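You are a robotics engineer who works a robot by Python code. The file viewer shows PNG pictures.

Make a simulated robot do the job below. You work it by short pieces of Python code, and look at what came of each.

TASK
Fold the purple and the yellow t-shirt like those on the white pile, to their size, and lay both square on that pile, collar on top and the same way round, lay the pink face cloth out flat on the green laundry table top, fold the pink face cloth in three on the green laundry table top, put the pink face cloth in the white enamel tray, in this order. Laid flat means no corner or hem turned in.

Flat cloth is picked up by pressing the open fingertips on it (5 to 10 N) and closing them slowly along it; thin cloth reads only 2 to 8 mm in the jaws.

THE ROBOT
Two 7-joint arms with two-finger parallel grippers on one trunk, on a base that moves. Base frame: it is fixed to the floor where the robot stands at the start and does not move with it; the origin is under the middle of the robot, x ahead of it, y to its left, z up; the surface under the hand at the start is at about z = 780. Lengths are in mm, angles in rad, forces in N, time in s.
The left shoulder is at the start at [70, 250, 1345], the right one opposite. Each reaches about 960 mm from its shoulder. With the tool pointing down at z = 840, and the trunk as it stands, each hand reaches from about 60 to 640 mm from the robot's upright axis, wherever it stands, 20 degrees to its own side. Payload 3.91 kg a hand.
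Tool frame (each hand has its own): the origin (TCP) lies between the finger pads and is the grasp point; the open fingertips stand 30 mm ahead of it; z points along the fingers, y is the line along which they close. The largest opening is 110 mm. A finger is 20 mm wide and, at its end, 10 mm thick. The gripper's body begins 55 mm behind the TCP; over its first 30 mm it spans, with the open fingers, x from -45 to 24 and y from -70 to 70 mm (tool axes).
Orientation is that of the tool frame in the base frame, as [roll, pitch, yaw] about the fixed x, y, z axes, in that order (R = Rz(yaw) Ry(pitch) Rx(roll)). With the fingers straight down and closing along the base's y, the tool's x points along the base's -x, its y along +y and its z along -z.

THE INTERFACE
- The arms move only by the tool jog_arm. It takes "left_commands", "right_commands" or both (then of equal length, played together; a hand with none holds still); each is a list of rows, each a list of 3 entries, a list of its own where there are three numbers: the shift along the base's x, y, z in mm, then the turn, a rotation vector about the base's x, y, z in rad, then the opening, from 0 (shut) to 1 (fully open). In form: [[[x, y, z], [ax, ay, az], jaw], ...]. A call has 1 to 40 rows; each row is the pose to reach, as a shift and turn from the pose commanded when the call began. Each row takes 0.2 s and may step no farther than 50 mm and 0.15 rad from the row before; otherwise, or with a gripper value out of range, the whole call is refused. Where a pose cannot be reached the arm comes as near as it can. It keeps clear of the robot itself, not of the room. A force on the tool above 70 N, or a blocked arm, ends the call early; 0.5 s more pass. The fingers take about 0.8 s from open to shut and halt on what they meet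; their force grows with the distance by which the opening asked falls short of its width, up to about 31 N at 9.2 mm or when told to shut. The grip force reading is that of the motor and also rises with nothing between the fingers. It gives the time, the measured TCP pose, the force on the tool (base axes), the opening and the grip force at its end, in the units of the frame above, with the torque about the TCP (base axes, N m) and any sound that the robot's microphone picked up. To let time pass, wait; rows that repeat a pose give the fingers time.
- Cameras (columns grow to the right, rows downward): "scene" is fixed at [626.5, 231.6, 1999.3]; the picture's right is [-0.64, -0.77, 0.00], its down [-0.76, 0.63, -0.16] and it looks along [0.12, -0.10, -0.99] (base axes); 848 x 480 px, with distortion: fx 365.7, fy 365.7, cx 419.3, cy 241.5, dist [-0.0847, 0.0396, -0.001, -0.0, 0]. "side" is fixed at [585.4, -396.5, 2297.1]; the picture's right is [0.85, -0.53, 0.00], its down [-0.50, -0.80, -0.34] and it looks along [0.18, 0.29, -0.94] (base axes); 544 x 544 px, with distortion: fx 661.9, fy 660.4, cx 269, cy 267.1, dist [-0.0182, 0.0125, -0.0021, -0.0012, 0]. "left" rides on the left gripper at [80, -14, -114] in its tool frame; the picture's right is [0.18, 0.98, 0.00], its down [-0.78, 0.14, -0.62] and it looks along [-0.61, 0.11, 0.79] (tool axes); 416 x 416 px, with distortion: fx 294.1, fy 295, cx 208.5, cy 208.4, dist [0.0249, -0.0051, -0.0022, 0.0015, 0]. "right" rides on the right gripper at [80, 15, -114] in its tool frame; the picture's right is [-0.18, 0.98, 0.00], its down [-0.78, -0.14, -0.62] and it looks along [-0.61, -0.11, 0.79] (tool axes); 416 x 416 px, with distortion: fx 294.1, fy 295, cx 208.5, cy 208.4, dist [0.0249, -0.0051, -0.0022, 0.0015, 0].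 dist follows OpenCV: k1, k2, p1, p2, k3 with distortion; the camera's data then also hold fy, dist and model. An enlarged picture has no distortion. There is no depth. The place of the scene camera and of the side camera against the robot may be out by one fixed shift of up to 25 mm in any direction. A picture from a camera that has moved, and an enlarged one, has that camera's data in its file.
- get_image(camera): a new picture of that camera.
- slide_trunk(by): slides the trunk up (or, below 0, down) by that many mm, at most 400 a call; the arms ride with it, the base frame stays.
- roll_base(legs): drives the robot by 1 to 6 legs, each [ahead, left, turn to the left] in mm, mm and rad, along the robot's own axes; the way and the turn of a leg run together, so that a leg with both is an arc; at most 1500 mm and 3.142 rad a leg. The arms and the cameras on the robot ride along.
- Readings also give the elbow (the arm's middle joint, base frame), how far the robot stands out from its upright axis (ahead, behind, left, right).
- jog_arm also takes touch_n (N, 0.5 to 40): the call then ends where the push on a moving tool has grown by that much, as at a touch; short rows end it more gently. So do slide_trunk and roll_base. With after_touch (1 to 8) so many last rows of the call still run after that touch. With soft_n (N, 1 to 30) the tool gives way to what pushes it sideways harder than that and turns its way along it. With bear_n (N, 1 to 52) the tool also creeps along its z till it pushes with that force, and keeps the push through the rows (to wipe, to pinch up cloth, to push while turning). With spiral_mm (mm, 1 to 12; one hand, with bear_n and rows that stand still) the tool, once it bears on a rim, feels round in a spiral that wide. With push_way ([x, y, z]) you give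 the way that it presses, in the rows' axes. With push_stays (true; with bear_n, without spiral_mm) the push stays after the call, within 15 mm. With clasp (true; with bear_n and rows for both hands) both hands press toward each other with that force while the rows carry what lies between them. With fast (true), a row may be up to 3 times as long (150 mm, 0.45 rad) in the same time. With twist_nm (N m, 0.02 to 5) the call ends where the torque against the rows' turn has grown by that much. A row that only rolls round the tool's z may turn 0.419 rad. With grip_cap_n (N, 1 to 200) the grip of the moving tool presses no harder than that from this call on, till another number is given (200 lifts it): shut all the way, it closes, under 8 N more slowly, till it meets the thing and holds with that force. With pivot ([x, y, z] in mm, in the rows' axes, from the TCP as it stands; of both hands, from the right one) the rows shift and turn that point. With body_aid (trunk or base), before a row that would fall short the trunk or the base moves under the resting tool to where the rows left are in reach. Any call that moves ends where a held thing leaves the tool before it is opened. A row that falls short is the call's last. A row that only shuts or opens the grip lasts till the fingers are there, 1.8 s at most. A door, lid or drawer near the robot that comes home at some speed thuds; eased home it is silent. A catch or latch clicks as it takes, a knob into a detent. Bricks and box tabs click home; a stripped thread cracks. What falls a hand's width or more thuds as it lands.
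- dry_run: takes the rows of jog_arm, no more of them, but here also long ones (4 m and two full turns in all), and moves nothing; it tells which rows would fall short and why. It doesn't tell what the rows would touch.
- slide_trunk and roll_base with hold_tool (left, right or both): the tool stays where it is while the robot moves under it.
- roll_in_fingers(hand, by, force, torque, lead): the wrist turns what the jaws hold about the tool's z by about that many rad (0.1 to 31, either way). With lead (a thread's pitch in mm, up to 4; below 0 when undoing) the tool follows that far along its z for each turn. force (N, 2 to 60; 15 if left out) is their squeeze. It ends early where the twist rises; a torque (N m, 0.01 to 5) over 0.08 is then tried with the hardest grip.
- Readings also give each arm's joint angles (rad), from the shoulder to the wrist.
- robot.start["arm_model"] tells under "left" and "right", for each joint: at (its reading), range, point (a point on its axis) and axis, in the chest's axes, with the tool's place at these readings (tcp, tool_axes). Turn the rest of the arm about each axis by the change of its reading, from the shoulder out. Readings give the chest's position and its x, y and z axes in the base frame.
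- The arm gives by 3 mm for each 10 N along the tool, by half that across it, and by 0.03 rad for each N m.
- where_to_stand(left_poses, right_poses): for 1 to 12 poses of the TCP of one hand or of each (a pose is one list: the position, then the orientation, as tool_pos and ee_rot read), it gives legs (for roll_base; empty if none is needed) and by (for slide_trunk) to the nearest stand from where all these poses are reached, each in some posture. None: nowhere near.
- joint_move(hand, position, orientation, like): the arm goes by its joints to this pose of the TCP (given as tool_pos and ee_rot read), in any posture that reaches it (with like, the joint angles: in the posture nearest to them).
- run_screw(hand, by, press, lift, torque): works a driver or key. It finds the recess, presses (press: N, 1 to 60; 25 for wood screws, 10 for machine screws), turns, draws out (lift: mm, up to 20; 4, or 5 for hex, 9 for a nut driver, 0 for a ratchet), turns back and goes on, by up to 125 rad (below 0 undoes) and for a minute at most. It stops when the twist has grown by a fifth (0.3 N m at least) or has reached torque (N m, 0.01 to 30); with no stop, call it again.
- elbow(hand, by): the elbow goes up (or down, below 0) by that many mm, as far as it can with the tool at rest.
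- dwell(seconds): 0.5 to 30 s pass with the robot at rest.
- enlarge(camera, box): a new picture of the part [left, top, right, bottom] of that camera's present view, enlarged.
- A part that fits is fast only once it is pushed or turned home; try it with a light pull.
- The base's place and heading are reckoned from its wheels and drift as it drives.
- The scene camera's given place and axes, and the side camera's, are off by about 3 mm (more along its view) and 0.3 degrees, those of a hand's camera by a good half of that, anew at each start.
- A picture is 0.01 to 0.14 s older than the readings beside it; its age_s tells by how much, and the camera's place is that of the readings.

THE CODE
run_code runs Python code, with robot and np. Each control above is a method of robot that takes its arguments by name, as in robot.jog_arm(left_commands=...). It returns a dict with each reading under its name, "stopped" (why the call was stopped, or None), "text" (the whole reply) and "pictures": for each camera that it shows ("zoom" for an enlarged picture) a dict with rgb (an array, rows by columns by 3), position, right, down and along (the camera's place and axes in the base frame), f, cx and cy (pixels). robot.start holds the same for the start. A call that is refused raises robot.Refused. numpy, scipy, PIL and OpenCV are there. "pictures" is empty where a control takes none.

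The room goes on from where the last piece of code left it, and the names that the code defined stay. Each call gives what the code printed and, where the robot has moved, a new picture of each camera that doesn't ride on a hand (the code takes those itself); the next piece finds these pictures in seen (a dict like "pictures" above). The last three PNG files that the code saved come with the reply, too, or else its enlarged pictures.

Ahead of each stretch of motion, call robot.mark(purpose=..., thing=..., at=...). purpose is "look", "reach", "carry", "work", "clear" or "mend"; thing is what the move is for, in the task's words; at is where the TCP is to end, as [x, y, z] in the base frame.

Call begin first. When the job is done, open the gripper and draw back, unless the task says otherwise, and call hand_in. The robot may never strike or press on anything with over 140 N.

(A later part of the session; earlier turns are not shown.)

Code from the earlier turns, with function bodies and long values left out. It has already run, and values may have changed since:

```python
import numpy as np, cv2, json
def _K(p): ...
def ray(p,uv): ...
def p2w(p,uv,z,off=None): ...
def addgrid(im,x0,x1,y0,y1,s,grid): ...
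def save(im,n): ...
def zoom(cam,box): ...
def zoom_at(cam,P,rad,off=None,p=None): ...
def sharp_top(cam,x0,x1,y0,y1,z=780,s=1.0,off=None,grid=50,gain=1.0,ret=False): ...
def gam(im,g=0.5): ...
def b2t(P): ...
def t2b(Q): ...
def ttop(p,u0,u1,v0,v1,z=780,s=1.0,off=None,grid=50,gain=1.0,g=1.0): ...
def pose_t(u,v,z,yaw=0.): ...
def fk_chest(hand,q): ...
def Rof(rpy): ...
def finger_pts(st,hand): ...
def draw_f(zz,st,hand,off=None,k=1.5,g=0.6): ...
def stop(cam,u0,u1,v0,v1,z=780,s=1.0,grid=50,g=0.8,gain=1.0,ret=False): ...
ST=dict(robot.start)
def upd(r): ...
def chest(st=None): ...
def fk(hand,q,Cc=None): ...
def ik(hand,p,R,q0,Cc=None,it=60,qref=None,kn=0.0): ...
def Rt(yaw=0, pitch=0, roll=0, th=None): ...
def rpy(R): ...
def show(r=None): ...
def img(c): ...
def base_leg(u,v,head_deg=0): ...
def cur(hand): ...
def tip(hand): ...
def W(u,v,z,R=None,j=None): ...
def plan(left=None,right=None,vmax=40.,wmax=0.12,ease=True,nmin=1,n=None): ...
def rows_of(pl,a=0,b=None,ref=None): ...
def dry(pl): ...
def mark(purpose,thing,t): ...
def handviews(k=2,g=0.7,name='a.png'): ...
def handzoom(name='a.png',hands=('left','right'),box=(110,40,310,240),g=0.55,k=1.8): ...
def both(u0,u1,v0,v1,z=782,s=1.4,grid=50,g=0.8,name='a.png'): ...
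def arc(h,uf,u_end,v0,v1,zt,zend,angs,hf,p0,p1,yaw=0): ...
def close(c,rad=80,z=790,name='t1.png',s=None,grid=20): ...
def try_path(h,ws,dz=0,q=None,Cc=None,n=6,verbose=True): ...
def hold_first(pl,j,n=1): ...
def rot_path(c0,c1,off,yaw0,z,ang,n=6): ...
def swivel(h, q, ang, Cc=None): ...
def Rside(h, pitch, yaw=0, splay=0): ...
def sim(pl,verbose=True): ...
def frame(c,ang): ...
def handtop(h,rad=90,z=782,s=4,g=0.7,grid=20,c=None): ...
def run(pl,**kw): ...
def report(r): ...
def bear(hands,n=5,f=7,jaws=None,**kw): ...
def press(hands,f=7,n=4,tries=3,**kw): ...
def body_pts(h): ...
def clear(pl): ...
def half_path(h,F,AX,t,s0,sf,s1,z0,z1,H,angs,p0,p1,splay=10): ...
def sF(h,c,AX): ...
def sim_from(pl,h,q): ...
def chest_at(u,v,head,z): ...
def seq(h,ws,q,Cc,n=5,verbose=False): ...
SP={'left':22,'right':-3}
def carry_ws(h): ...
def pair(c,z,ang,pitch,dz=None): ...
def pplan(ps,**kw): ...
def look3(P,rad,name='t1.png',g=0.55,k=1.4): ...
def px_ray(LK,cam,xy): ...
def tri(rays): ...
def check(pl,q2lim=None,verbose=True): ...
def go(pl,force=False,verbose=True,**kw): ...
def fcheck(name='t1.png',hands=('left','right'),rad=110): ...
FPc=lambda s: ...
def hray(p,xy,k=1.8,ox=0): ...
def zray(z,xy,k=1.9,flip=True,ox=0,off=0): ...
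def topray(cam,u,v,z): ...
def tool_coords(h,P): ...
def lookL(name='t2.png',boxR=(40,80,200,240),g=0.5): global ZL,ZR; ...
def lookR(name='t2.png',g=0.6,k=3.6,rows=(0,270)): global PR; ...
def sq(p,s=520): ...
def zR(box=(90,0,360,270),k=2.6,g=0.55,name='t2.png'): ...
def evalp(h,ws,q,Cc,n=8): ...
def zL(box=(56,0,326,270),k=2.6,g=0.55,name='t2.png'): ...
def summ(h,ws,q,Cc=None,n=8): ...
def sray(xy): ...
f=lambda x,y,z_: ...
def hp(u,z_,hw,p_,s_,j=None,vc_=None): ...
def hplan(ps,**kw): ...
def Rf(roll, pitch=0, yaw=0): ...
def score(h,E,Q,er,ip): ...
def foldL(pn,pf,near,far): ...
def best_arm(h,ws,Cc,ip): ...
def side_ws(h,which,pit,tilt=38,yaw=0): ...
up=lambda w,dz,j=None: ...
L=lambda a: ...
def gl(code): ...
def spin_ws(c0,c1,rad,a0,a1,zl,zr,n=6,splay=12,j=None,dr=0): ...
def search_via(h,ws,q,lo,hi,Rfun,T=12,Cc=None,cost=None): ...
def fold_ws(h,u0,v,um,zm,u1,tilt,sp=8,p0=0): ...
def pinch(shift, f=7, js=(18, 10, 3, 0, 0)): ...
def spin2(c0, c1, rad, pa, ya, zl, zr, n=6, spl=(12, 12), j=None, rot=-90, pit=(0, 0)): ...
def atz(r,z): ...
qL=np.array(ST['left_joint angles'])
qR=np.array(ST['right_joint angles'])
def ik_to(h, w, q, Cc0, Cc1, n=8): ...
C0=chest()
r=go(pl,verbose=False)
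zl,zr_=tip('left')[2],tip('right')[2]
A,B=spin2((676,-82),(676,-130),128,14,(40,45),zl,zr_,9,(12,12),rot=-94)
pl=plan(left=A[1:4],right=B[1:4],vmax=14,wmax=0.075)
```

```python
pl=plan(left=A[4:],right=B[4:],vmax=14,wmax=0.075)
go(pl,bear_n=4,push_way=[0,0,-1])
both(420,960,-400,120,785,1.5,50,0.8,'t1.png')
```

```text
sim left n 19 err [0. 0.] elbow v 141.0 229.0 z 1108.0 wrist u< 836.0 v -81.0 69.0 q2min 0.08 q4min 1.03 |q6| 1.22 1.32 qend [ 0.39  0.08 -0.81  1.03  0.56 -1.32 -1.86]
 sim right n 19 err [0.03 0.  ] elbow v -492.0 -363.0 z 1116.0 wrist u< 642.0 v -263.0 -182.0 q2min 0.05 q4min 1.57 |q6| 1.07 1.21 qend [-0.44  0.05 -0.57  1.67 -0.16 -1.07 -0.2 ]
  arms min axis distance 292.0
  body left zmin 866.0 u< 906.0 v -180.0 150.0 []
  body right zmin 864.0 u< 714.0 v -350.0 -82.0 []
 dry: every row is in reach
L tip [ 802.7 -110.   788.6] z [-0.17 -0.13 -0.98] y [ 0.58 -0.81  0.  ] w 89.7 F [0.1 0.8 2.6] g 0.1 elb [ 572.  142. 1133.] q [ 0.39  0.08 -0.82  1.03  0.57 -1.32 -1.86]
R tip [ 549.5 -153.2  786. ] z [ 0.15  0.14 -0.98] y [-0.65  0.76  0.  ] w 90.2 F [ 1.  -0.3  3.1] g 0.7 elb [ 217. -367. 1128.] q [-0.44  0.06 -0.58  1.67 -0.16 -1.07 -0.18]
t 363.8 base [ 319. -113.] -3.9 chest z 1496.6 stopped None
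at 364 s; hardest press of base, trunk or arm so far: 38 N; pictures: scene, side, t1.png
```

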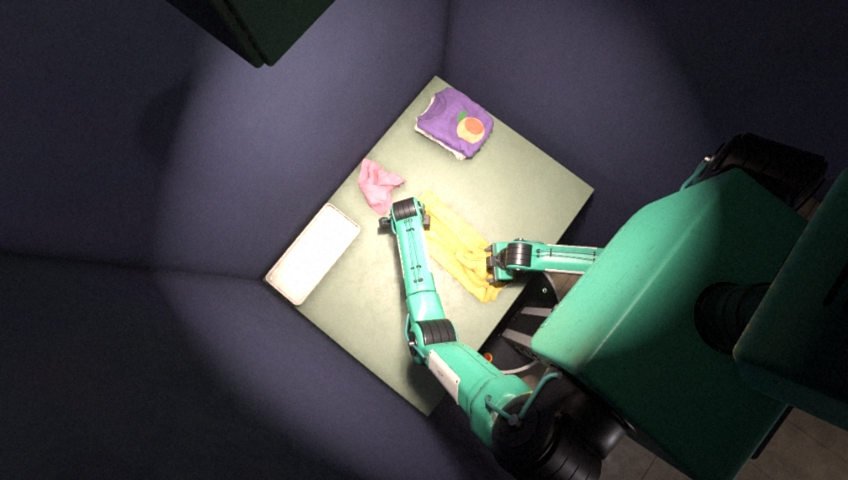

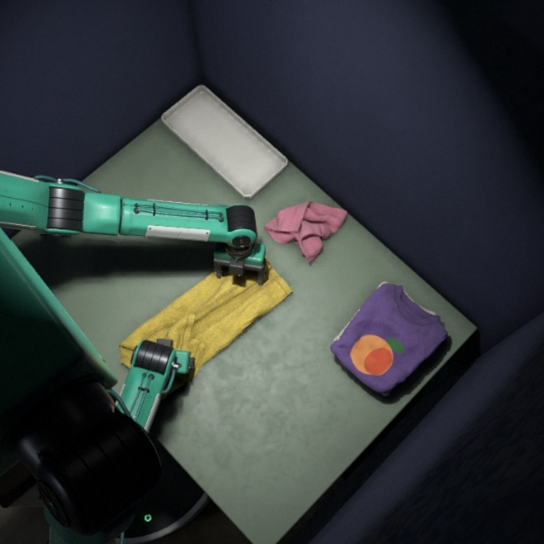

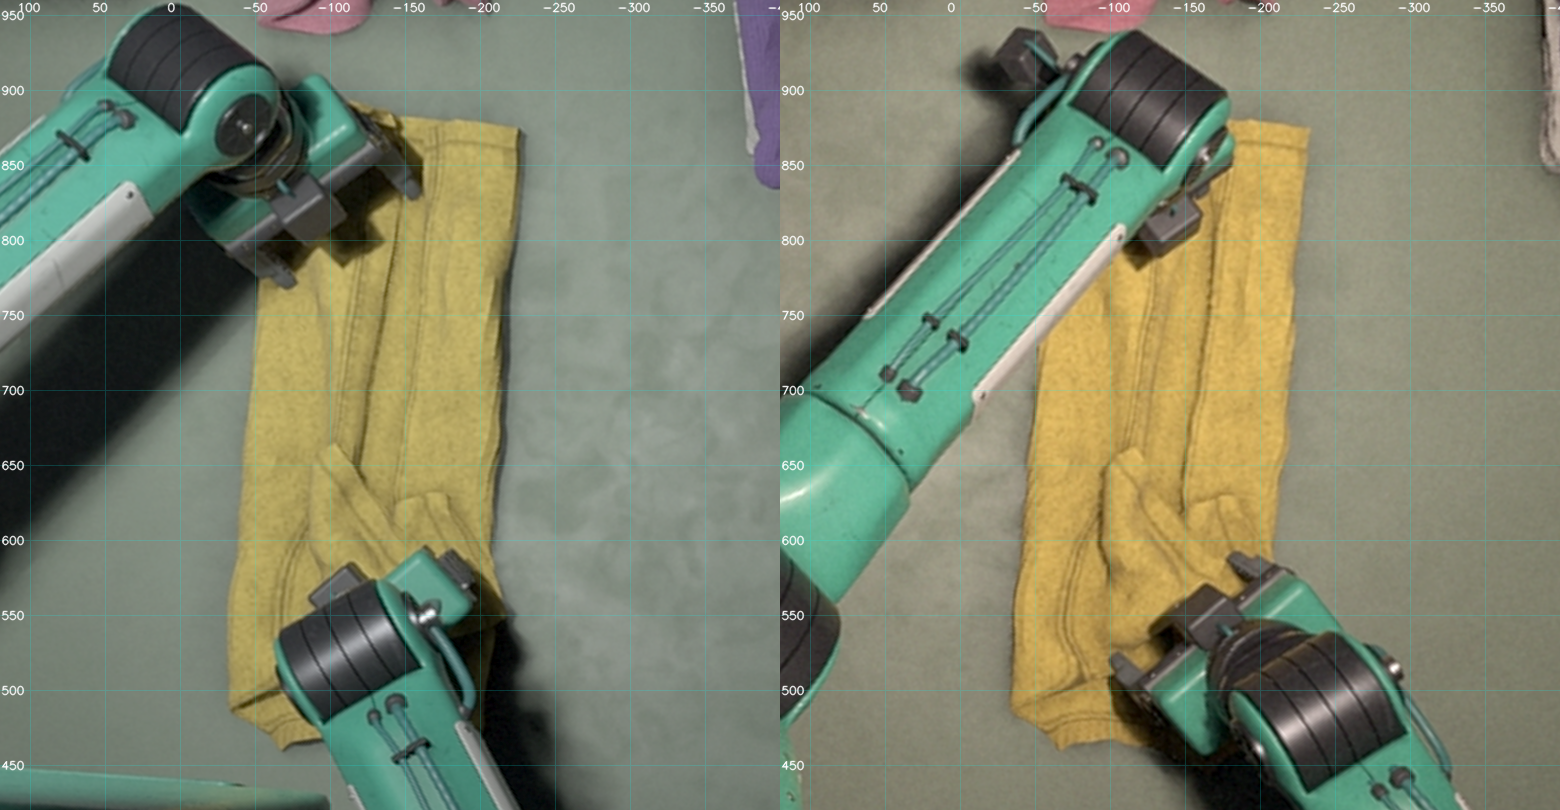

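```python
AX=-3.5
mark('reach','yellow t-shirt',[858,-198,850])
tl,tr=tip('left'),tip('right'); Rl,Rr=cur('left')[1],cur('right')[1]
pl=plan(left=[W(tl[0],tl[1],818,Rl,90),W(825,-92,858,Rside('left',0,-35,12),70),W(850,-84,862,Rside('left',-2,-15,12),55),W(866,-84,855,Rside('left',-4,AX,11),46)],
        right=[W(tr[0],tr[1],822,Rr,90),W(620,-185,875,Rside('right',0,-32,12),70),W(760,-200,878,Rside('right',-2,-14,12),55),W(856,-200,855,Rside('right',-4,AX,11),46)],vmax=36,wmax=0.12)
go(pl)
both(420,960,-400,120,785,1.5,50,0.8,'t1.png')
save(np.hstack([handtop('left',90,786,4,0.6,20,c=[860,-100]),handtop('right',90,786,4,0.6,20,c=[860,-185])]),'t2.png')
```

```text
sim left n 14 err [0. 0.] elbow v 141.0 170.0 z 1128.0 wrist u< 880.0 v -82.0 -41.0 q2min 0.07 q4min 1.07 |q6| 1.34 1.46 qend [ 0.37  0.07 -0.55  1.18  0.45 -1.44 -1.11]
 sim right n 14 err [0.01 0.  ] elbow v -425.0 -368.0 z 1101.0 wrist u< 865.0 v -246.0 -183.0 q2min 0.06 q4min 1.17 |q6| 1.1 1.47 qend [ 0.39  0.08 -0.61  1.17  0.48 -1.42 -1.08]
  arms min axis distance 157.0
  body left zmin 876.0 u< 946.0 v -182.0 45.0 []
  body right zmin 876.0 u< 936.0 v -326.0 -83.0 []
 dry: every row is in reach
L tip [865.  -82.8 854.2] z [-0.08 -0.19 -0.98] y [ 1.   -0.06 -0.08] w 45.8 F [-0.3 -0.3  0.4] g 0.0 elb [ 565.  144. 1130.] q [ 0.37  0.08 -0.56  1.18  0.46 -1.44 -1.1 ]
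R tip [ 855.5 -198.9  854. ] z [-0.06  0.2  -0.98] y [-0.99  0.06  0.08] w 46.2 F [-0.1  0.5  0.1] g 0.1 elb [ 536. -399. 1133.] q [ 0.39  0.09 -0.61  1.18  0.49 -1.43 -1.07]
t 367.2 base [ 319. -113.] -3.9 chest z 1496.3 stopped None
at 367 s; hardest press of base, trunk or arm so far: 38 N; pictures: scene, side, t1.png, t2.png
```

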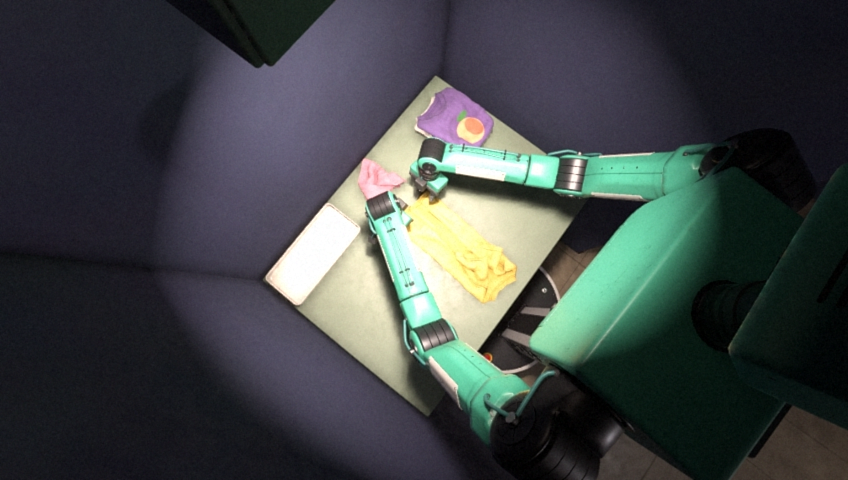

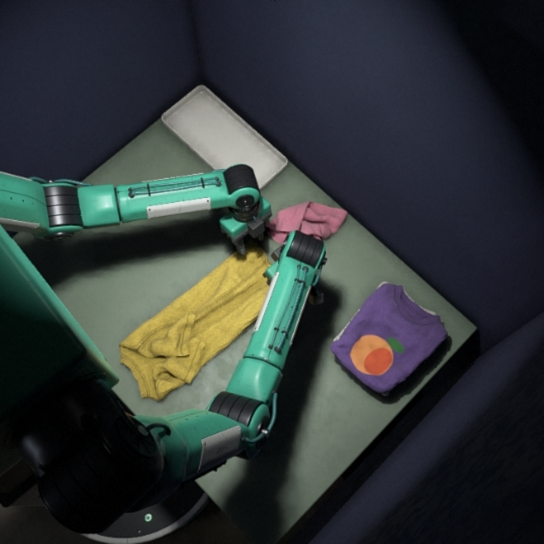

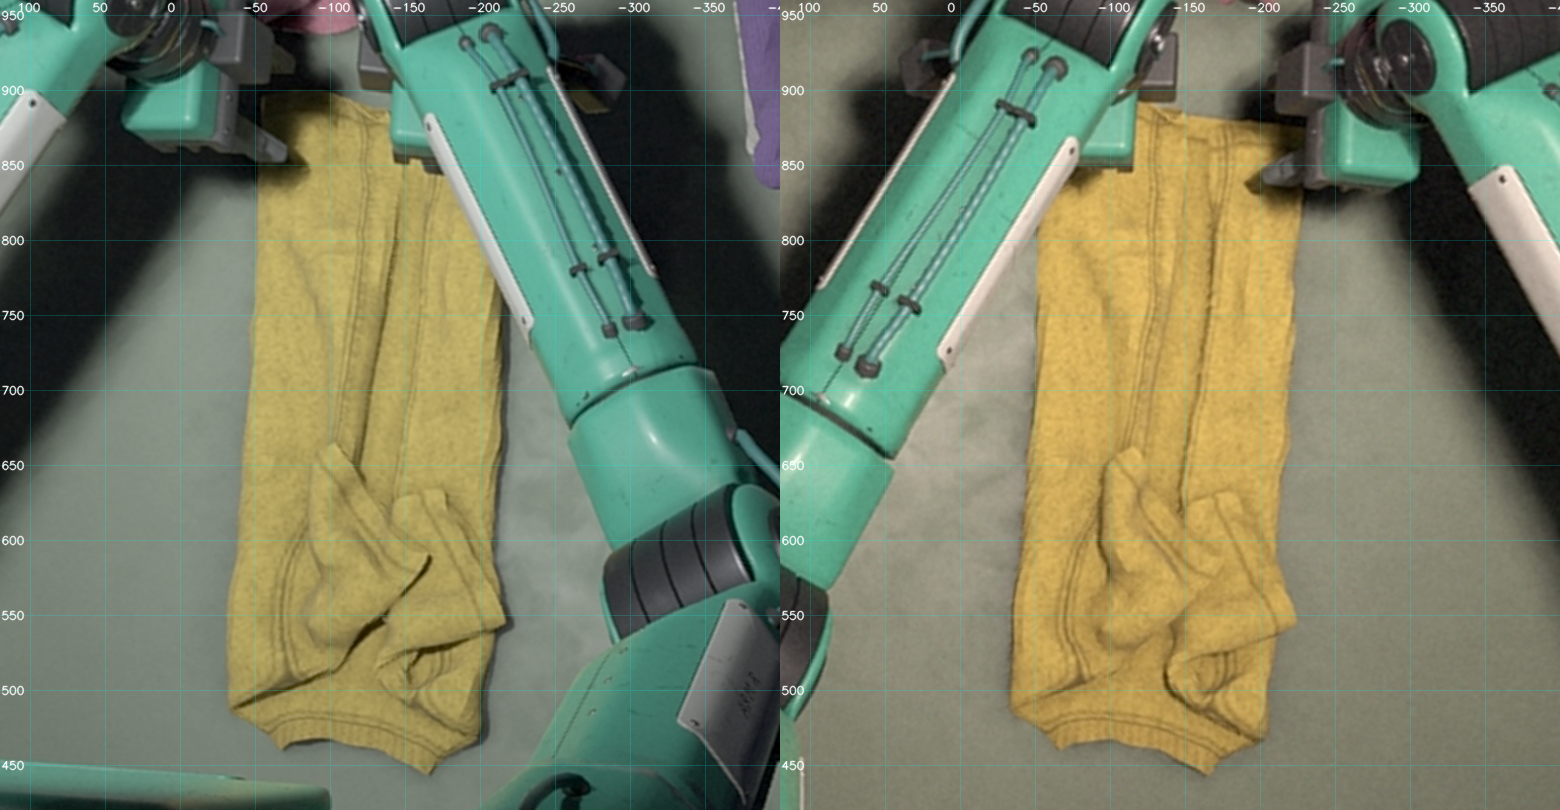

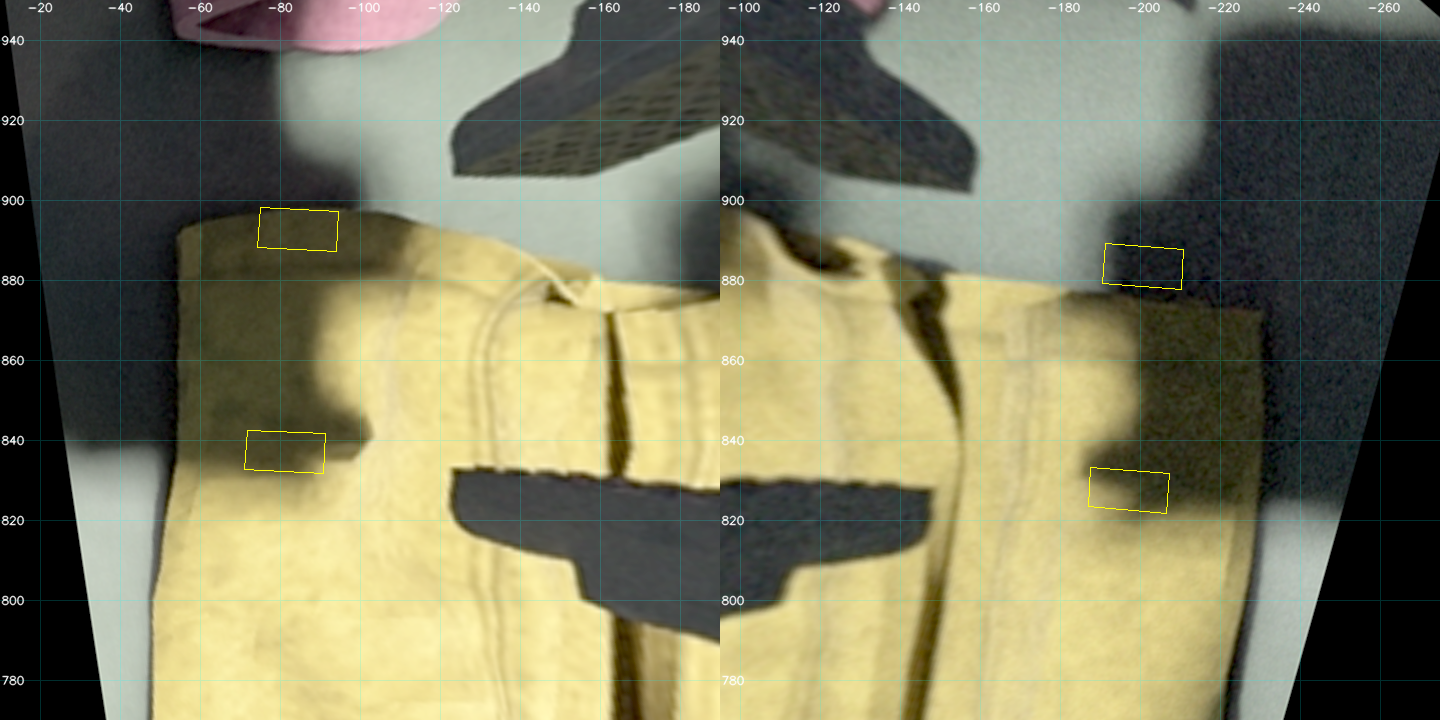

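```python
mark('reach','yellow t-shirt',[858,-199,785])
RLh=Rside('left',-4,AX-2,11); RRh=Rside('right',-4,AX-2,11)
pl=plan(left=[W(877,-84,820,RLh,44),W(878,-84,794,RLh,44)],right=[W(856,-200,820,RRh,44),W(856,-200,790,RRh,44)],vmax=20)
r=go(pl,verbose=False)
if r is not None:
    press(['left','right'],7); show()
    pinch({'left':(-8,0.5),'right':(-8,0.5)},js=(34,22,10,0,0)); show()
handzoom('t1.png')
both(420,960,-400,120,785,1.5,50,0.8,'t2.png')
```

```text
dry: every row is in reach
L tip [878.2 -84.  793.4] z [-0.09 -0.18 -0.98] y [ 0.99 -0.1  -0.07] w 45.8 F [-0.2 -0.4  0.1] g 0.0 elb [ 589.  121. 1141.] q [ 0.44  0.02 -0.57  0.89  0.48 -1.26 -1.22]
R tip [ 856.5 -200.9  790. ] z [-0.05  0.2  -0.98] y [-0.99  0.09  0.07] w 43.2 F [-0.1  0.3  0.2] g 0.2 elb [ 543. -381. 1135.] q [ 0.4   0.04 -0.61  0.95  0.48 -1.24 -1.12]
t 368.7 base [ 319. -113.] -3.9 chest z 1496.3 stopped None
L tip [878.1 -84.3 787.4] z [-0.09 -0.18 -0.98] y [ 0.99 -0.1  -0.07] w 45.3 F [-2.   0.3  6.7] g 0.0 elb [ 591.  117. 1143.] q [ 0.44  0.02 -0.57  0.86  0.48 -1.23 -1.23]
R tip [ 855.9 -200.2  781.8] z [-0.05  0.2  -0.98] y [-0.99  0.1   0.07] w 43.0 F [-1.5 -1.1  5.1] g 0.1 elb [ 547. -376. 1137.] q [ 0.41  0.03 -0.62  0.9   0.48 -1.21 -1.13]
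t 369.8 base [ 319. -113.] -3.9 chest z 1496.6 stopped None
L tip [871.6 -84.3 787.5] z [-0.08 -0.18 -0.98] y [ 0.99 -0.1  -0.07] w 3.5 F [ 0.9 -0.1  6.7] g 30.6 elb [ 584.  122. 1138.] q [ 0.42  0.03 -0.58  0.9   0.47 -1.24 -1.22]
R tip [ 849.7 -199.4  782.5] z [-0.04  0.2  -0.98] y [-0.99  0.09  0.06] w 4.6 F [1.4 0.6 7. ] g 30.6 elb [ 540. -380. 1133.] q [ 0.39  0.04 -0.62  0.94  0.48 -1.22 -1.12]
t 371.4 base [ 319. -113.] -3.9 chest z 1496.3 stopped None
at 371 s; hardest press of base, trunk or arm so far: 38 N; pictures: scene, side, t1.png, t2.png
```

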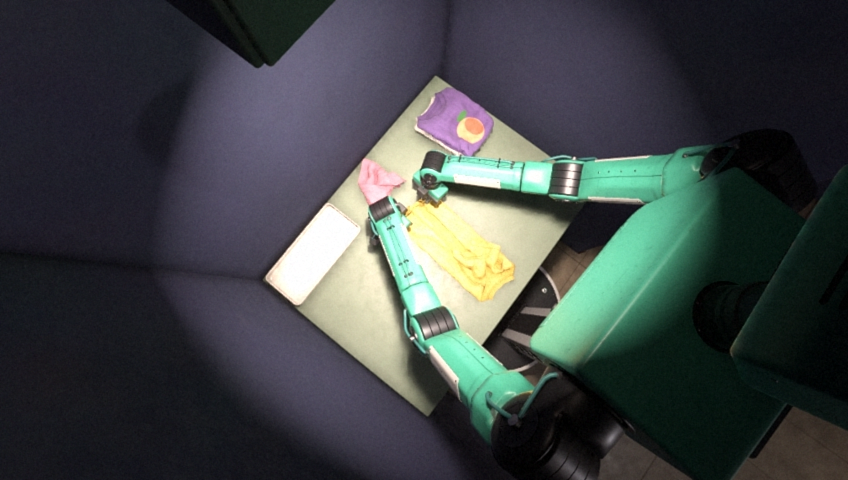

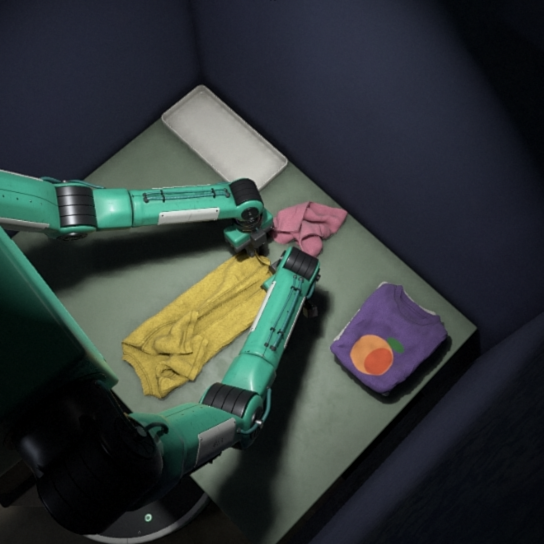

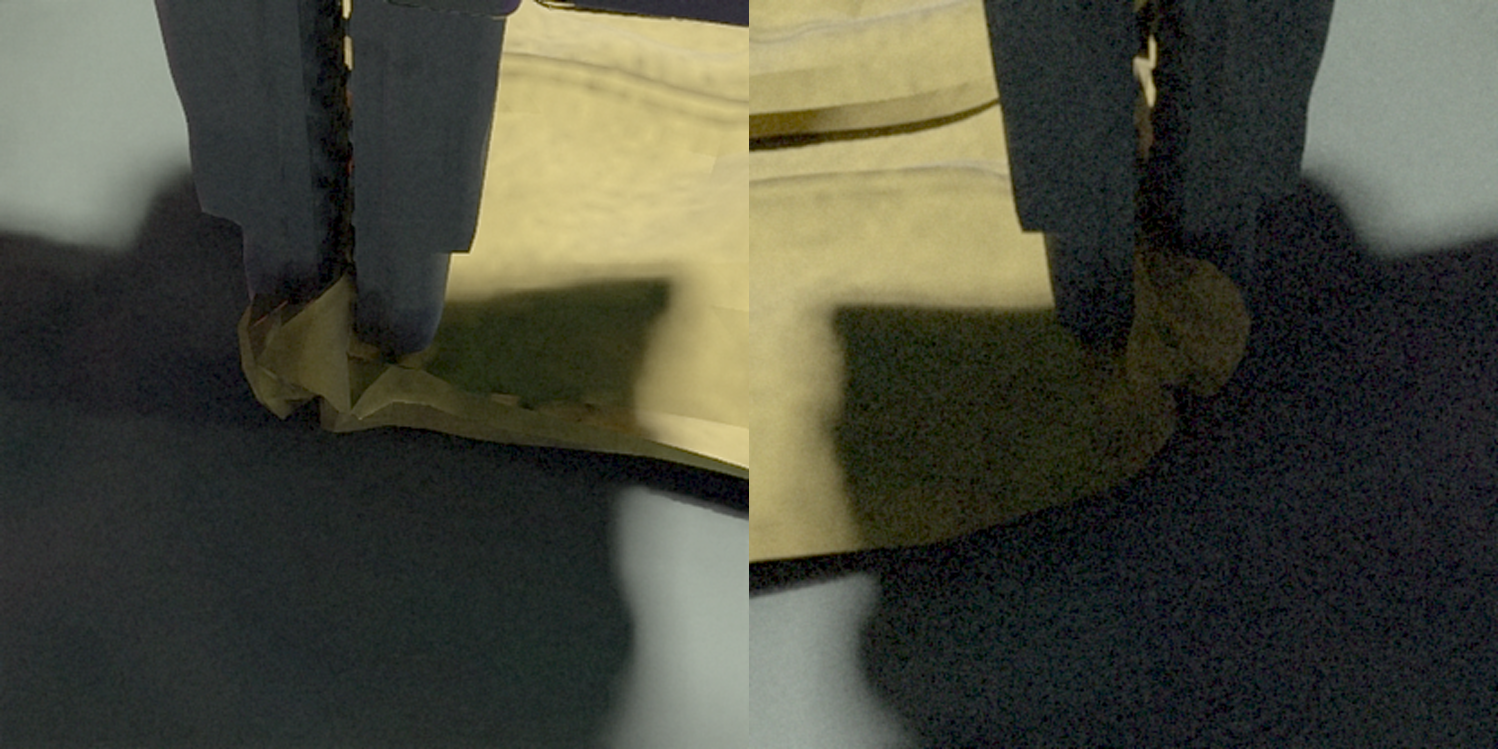

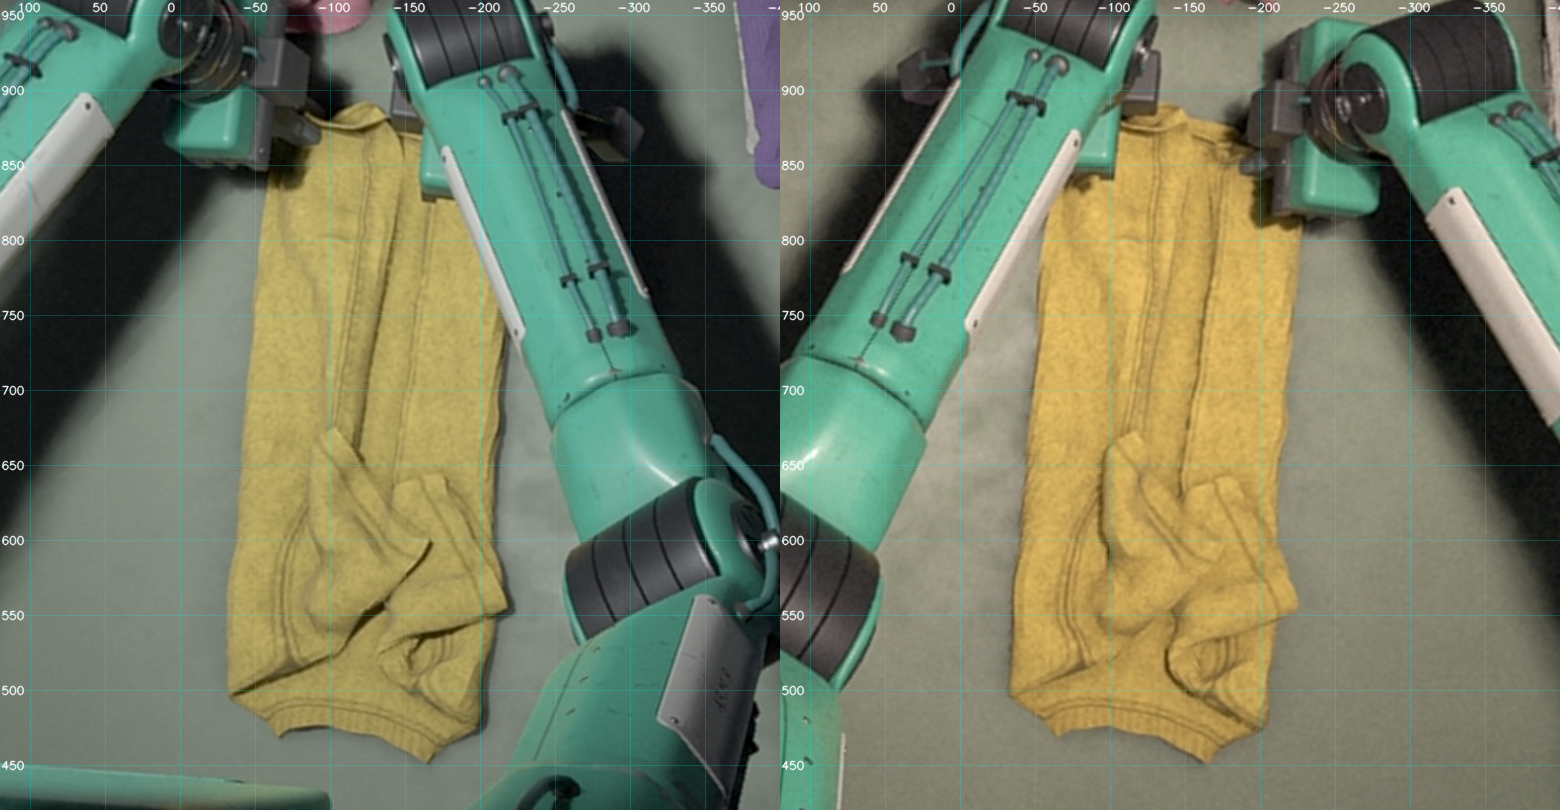

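```python
AX=-3.7
F=frame((460.5,-116),AX)
mark('work','yellow t-shirt',[*F(72,-58),830])
wl=half_path('left',F,AX,58,408,230,72,788,834,150,(20,45,70,95,120,150,180),-4,45,11)
wr=half_path('right',F,AX,-59,394,228,72,783,829,150,(20,45,70,95,120,150,180),-4,45,11)
pl=plan(left=wl,right=wr,vmax=26,wmax=0.08)
go(pl)
both(420,780,-300,60,795,2.2,20,0.8,'t1.png')
handviews(1.8,0.6,'t2.png')
```

```text
sim left n 24 err [0.02 0.  ] elbow v 127.0 282.0 z 1106.0 wrist u< 883.0 v -43.0 -11.0 q2min 0.04 q4min 0.95 |q6| 0.55 1.4 qend [-0.64  0.28 -0.71  1.74 -1.12 -0.55 -0.17]
 sim right n 24 err [0.02 0.  ] elbow v -497.0 -384.0 z 1109.0 wrist u< 853.0 v -243.0 -211.0 q2min 0.05 q4min 0.99 |q6| 0.62 1.39 qend [-0.57  0.31 -0.81  1.71 -1.12 -0.62 -0.1 ]
  arms min axis distance 157.0
  body left zmin 840.0 u< 951.0 v -119.0 69.0 []
  body right zmin 835.0 u< 927.0 v -325.0 -144.0 []
 dry: every row is in reach
L tip [534.9 -62.1 831.1] z [ 0.68 -0.24 -0.7 ] y [ 0.71 -0.05  0.7 ] w 3.2 F [-0.3 -0.4  0.6] g 30.9 elb [ 195.  246. 1174.] q [-0.63  0.28 -0.71  1.72 -1.11 -0.55 -0.17]
R tip [ 527.2 -180.5  825.7] z [ 0.7   0.14 -0.7 ] y [-0.71  0.04 -0.7 ] w 4.1 F [0.3 0.8 0.6] g 31.3 elb [ 173. -463. 1164.] q [-0.56  0.32 -0.82  1.7  -1.1  -0.62 -0.1 ]
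t 377.4 base [ 319. -113.] -3.9 chest z 1496.7 stopped None
at 377 s; hardest press of base, trunk or arm so far: 38 N; pictures: scene, side, t1.png, t2.png
```

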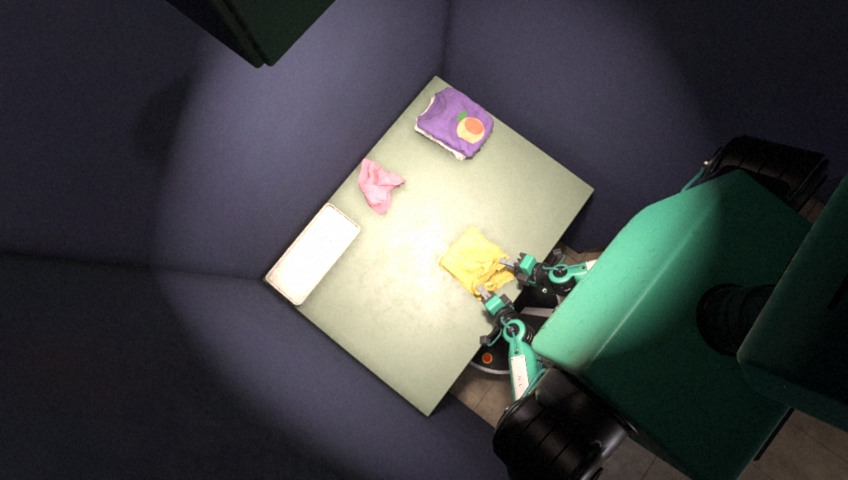

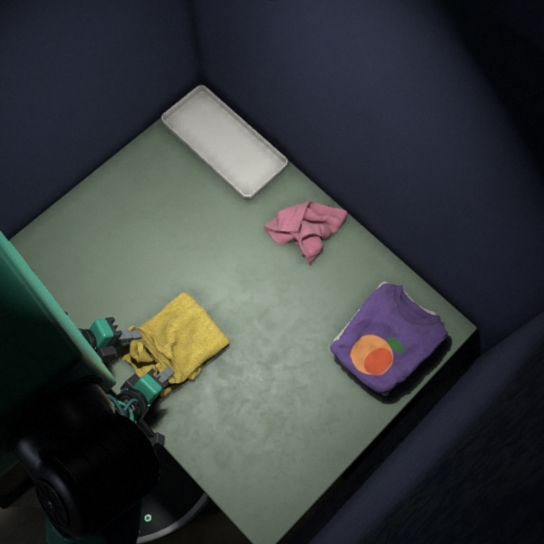

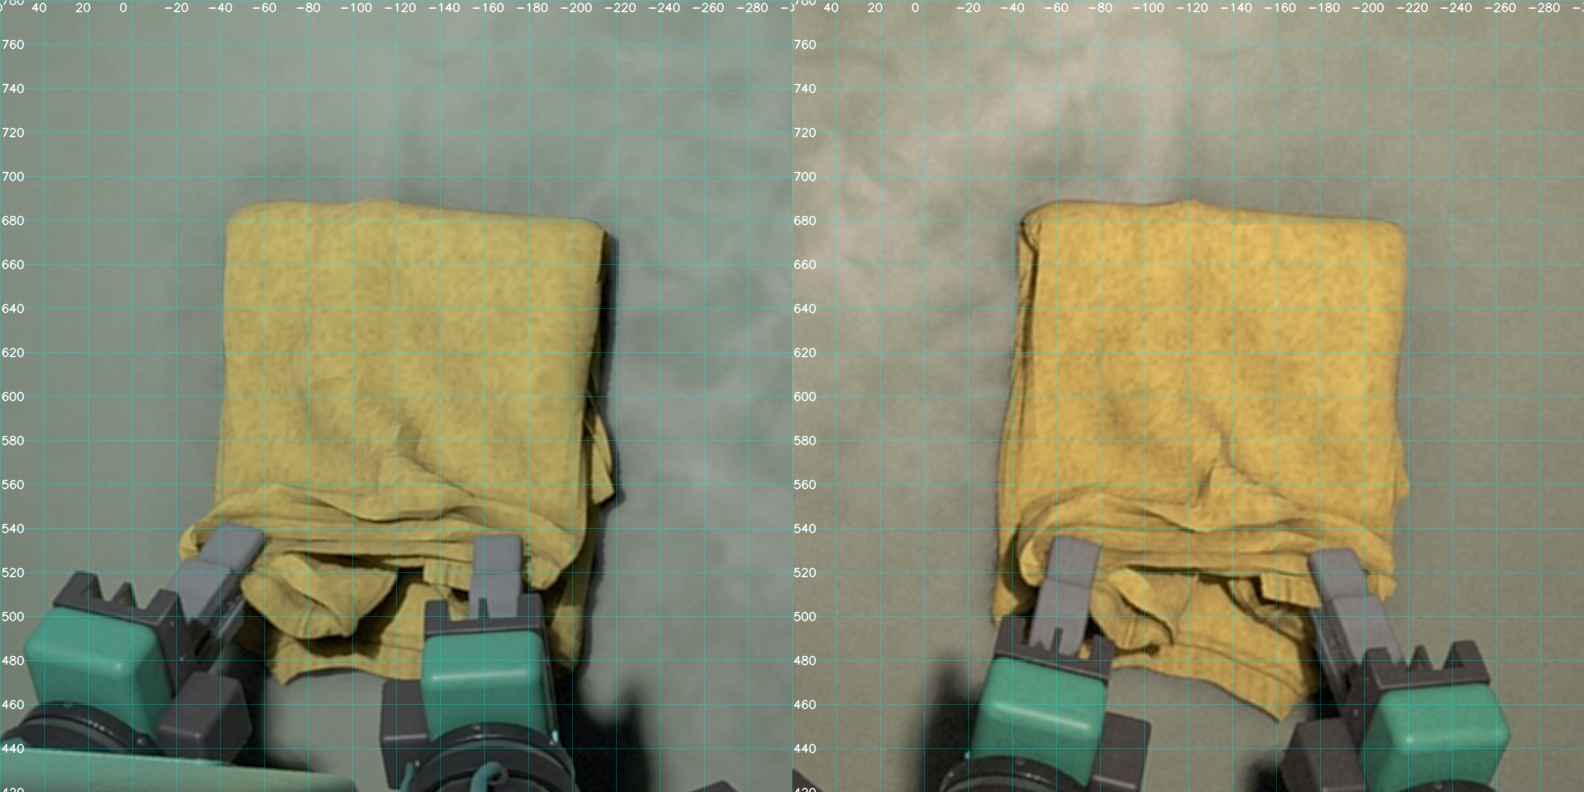

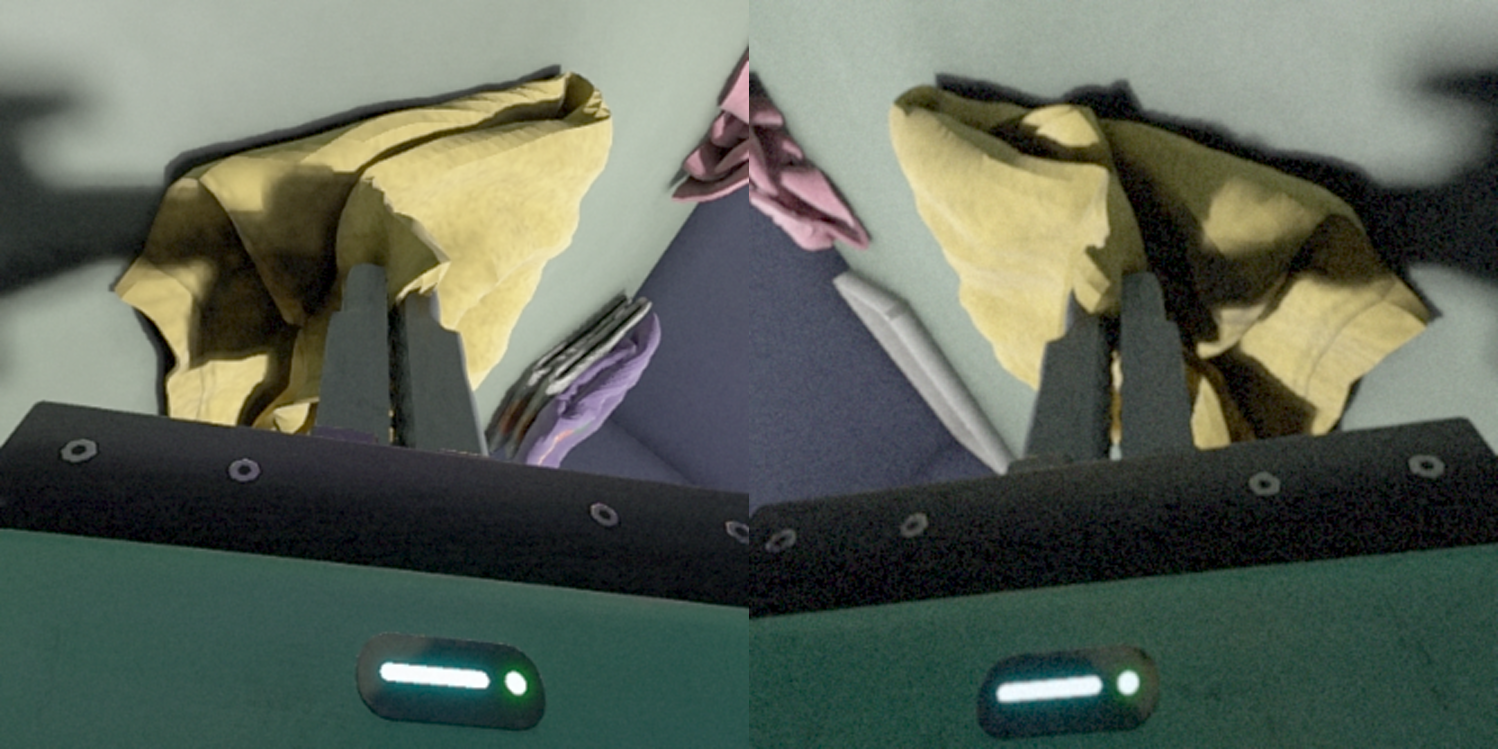

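```python
show()
mark('work','yellow t-shirt',[*F(52,-58),818])
RLe=Rside('left',46,AX,11); RRe=Rside('right',46,AX,11)
pl=plan(left=[W(*F(52,57),822,RLe)],right=[W(*F(50,-60),817,RRe)],vmax=7)
go(pl)
both(420,780,-300,60,795,2.2,20,0.8,'t1.png')
handviews(1.8,0.6,'t2.png')
```

```text
L tip [534.9 -62.1 831.1] z [ 0.68 -0.24 -0.7 ] y [ 0.71 -0.05  0.7 ] w 3.2 F [-0.3 -0.4  0.6] g 30.9 elb [ 195.  246. 1174.] q [-0.63  0.28 -0.71  1.72 -1.11 -0.55 -0.17]
R tip [ 527.2 -180.5  825.7] z [ 0.7   0.14 -0.7 ] y [-0.71  0.04 -0.7 ] w 4.1 F [0.3 0.8 0.6] g 31.3 elb [ 173. -463. 1164.] q [-0.56  0.32 -0.82  1.7  -1.1  -0.62 -0.1 ]
t 377.4 base [ 319. -113.] -3.9 chest z 1496.7 stopped None
 sim left n 5 err [0. 0.] elbow v 238.0 244.0 z 1174.0 wrist u< 380.0 v -10.0 -10.0 q2min 0.26 q4min 1.68 |q6| 0.51 0.54 qend [-0.66  0.26 -0.7   1.68 -1.27 -0.51 -0.04]
 sim right n 5 err [0. 0.] elbow v -462.0 -458.0 z 1164.0 wrist u< 367.0 v -212.0 -211.0 q2min 0.31 q4min 1.65 |q6| 0.6 0.62 qend [-0.59  0.31 -0.81  1.65 -1.26 -0.6   0.04]
  arms min axis distance 158.0
  body left zmin 826.0 u< 529.0 v -89.0 70.0 []
  body right zmin 821.0 u< 516.0 v -298.0 -144.0 []
 dry: every row is in reach
L tip [516.4 -62.6 821.9] z [ 0.7  -0.24 -0.68] y [ 0.69 -0.05  0.72] w 3.2 F [-0.2 -0.2  0.1] g 30.7 elb [ 183.  237. 1180.] q [-0.66  0.26 -0.7   1.67 -1.29 -0.51 -0.03]
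R tip [ 506.9 -178.5  817. ] z [ 0.72  0.14 -0.68] y [-0.69  0.05 -0.72] w 4.4 F [0.8 0.4 0.6] g 31.0 elb [ 161. -457. 1169.] q [-0.59  0.3  -0.81  1.65 -1.27 -0.61  0.04]
t 379.0 base [ 319. -113.] -3.9 chest z 1496.7 stopped None
at 379 s; hardest press of base, trunk or arm so far: 38 N; pictures: scene, side, t1.png, t2.png
```

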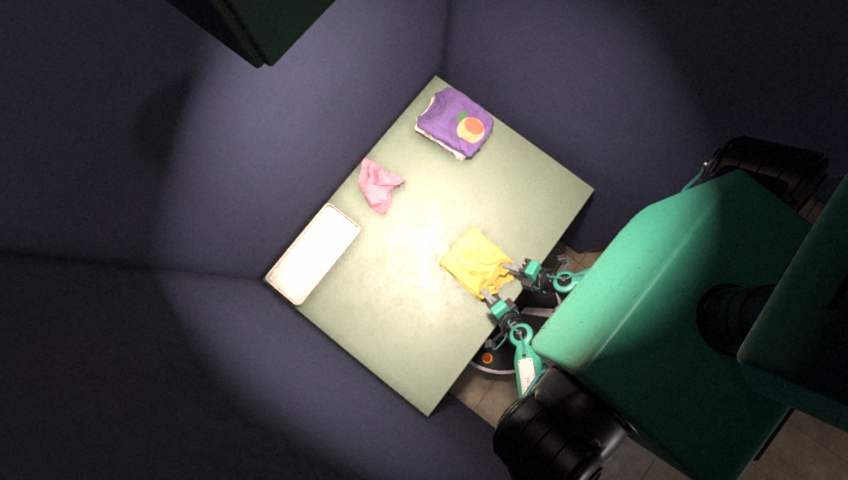

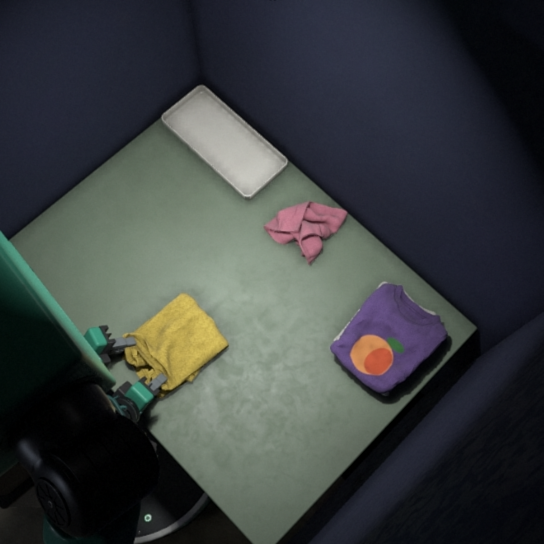

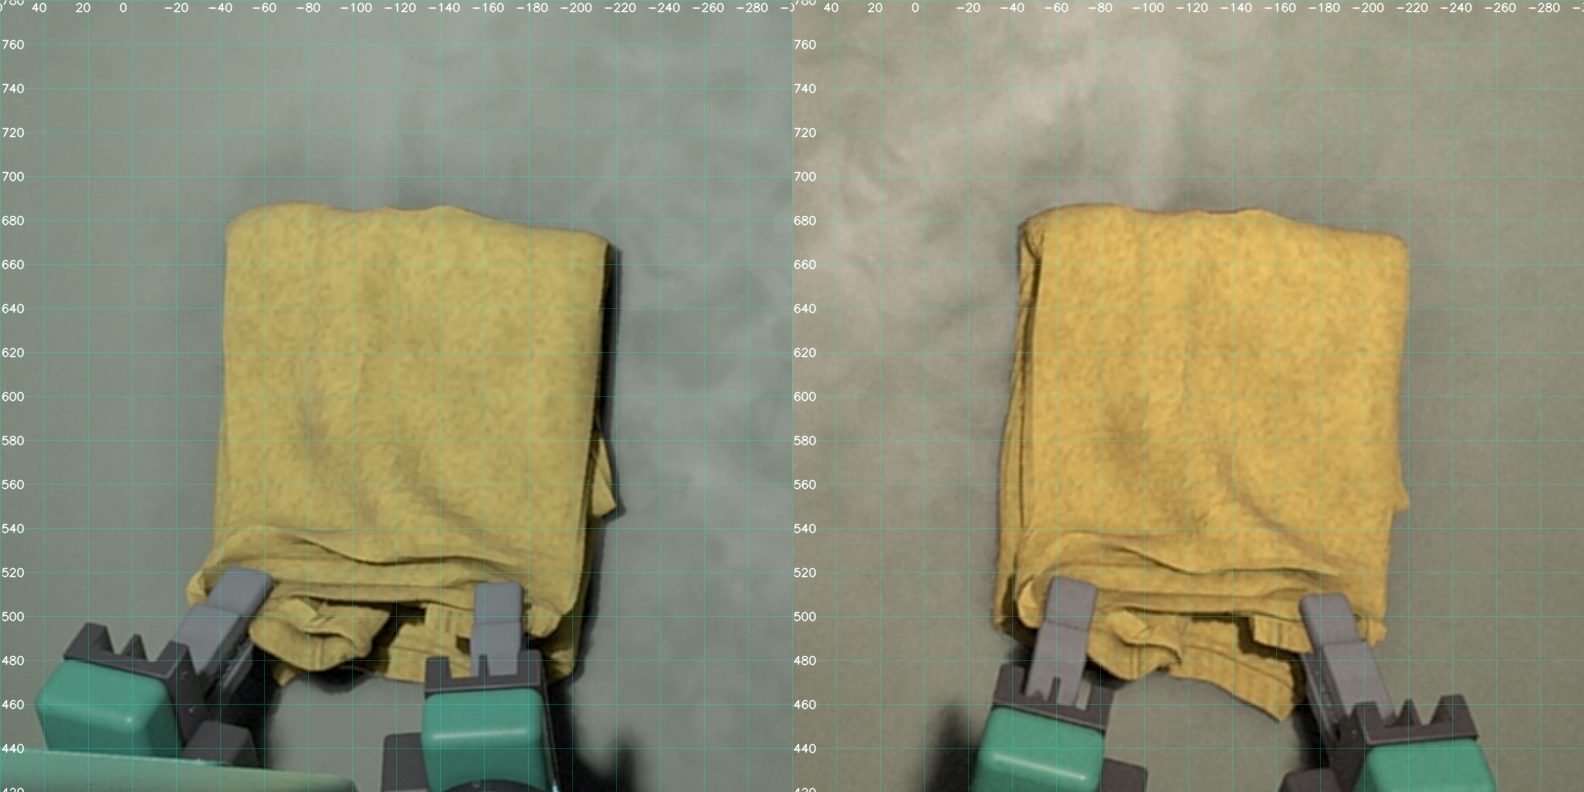

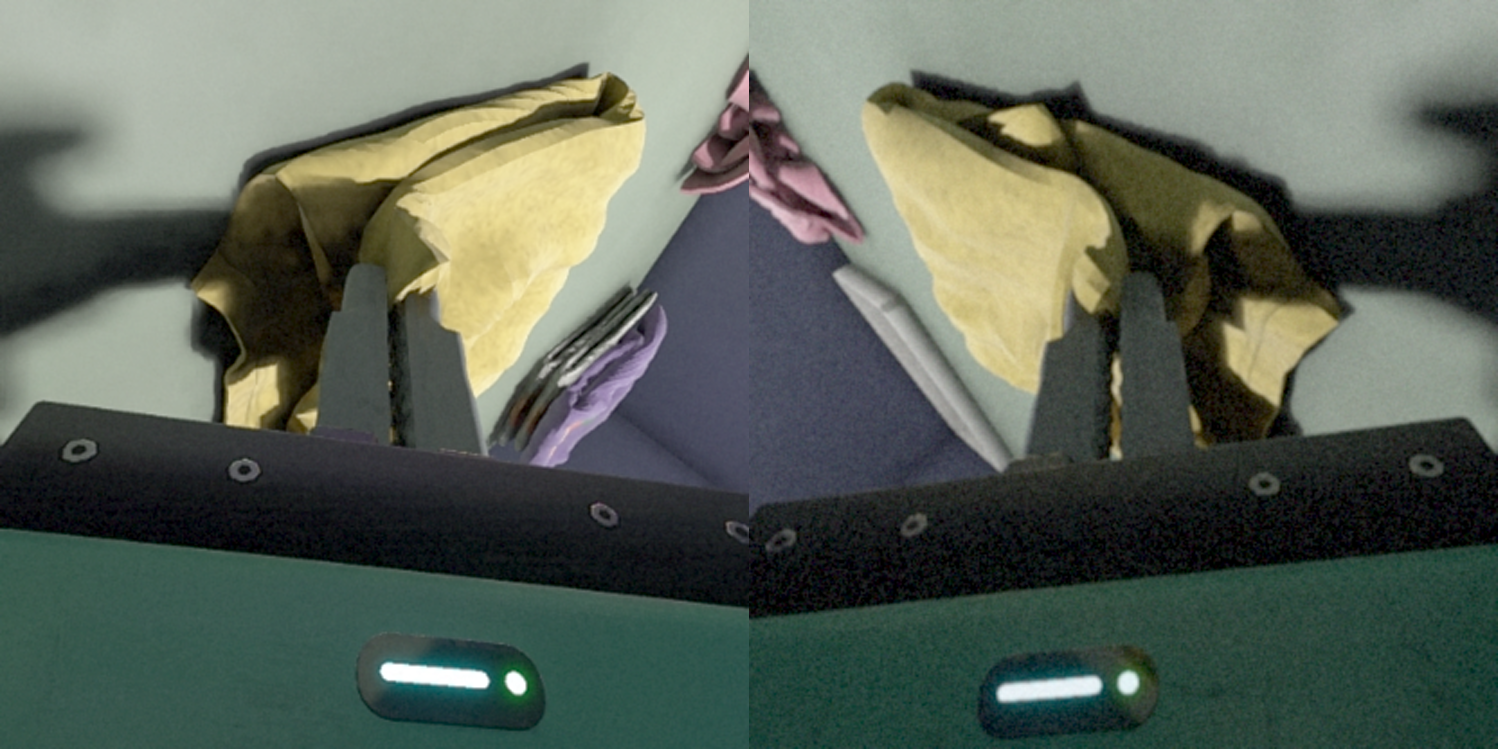

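```python
mark('clear','yellow t-shirt',[660,-182,875])
FF=frame((682,-130),-4.5)
RLg=Rside('left',-12,-4.5,SP['left']); RRg=Rside('right',-12,-4.5,SP['right'])
pl=plan(left=[W(*F(40,58),836,RLe,22),W(*F(25,59),862,Rside('left',42,AX,11),24),W(*F(70,60),895,Rside('left',24,AX,14),36),W(*FF(-18,54),872,Rside('left',-10,-4.5,20),46)],
        right=[W(*F(38,-60),831,RRe,22),W(*F(23,-61),857,Rside('right',42,AX,11),24),W(*F(68,-62),890,Rside('right',24,AX,8),36),W(*FF(-18,-54),866,Rside('right',-10,-4.5,0),46)],vmax=28,wmax=0.11)
hold_first(pl,22,1)
go(pl)
both(420,780,-300,60,795,2.2,20,0.8,'t1.png')
handviews(1.8,0.6,'t2.png')
```

```text
sim left n 14 err [0.03 0.  ] elbow v 238.0 294.0 z 1112.0 wrist u< 706.0 v -10.0 1.0 q2min 0.26 q4min 1.67 |q6| 0.51 1.45 qend [ 0.01  0.3  -0.66  1.7   0.63 -1.45 -0.92]
 sim right n 14 err [0.02 0.  ] elbow v -481.0 -384.0 z 1098.0 wrist u< 694.0 v -211.0 -185.0 q2min 0.08 q4min 1.63 |q6| 0.61 1.72 qend [-0.    0.08 -0.63  1.63  0.17 -1.72 -0.92]
  arms min axis distance 144.0
  body left zmin 826.0 u< 773.0 v -95.0 76.0 []
  body right zmin 821.0 u< 760.0 v -297.0 -130.0 []
 dry: every row is in reach
L tip [667.7 -74.6 871.7] z [-0.19 -0.33 -0.92] y [ 0.98 -0.08 -0.18] w 45.3 F [-0.1 -0.3  0.1] g 0.0 elb [ 435.  244. 1113.] q [ 0.02  0.32 -0.67  1.71  0.64 -1.44 -0.9 ]
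R tip [ 659.7 -183.   866.1] z [-0.17  0.01 -0.99] y [-0.98  0.07  0.17] w 45.3 F [-0.2  0.2 -0.2] g 0.0 elb [ 387. -391. 1097.] q [ 0.    0.09 -0.65  1.64  0.18 -1.72 -0.9 ]
t 387.9 base [ 319. -113.] -3.9 chest z 1496.2 stopped None
at 388 s; hardest press of base, trunk or arm so far: 38 N; pictures: scene, side, t1.png, t2.png
```

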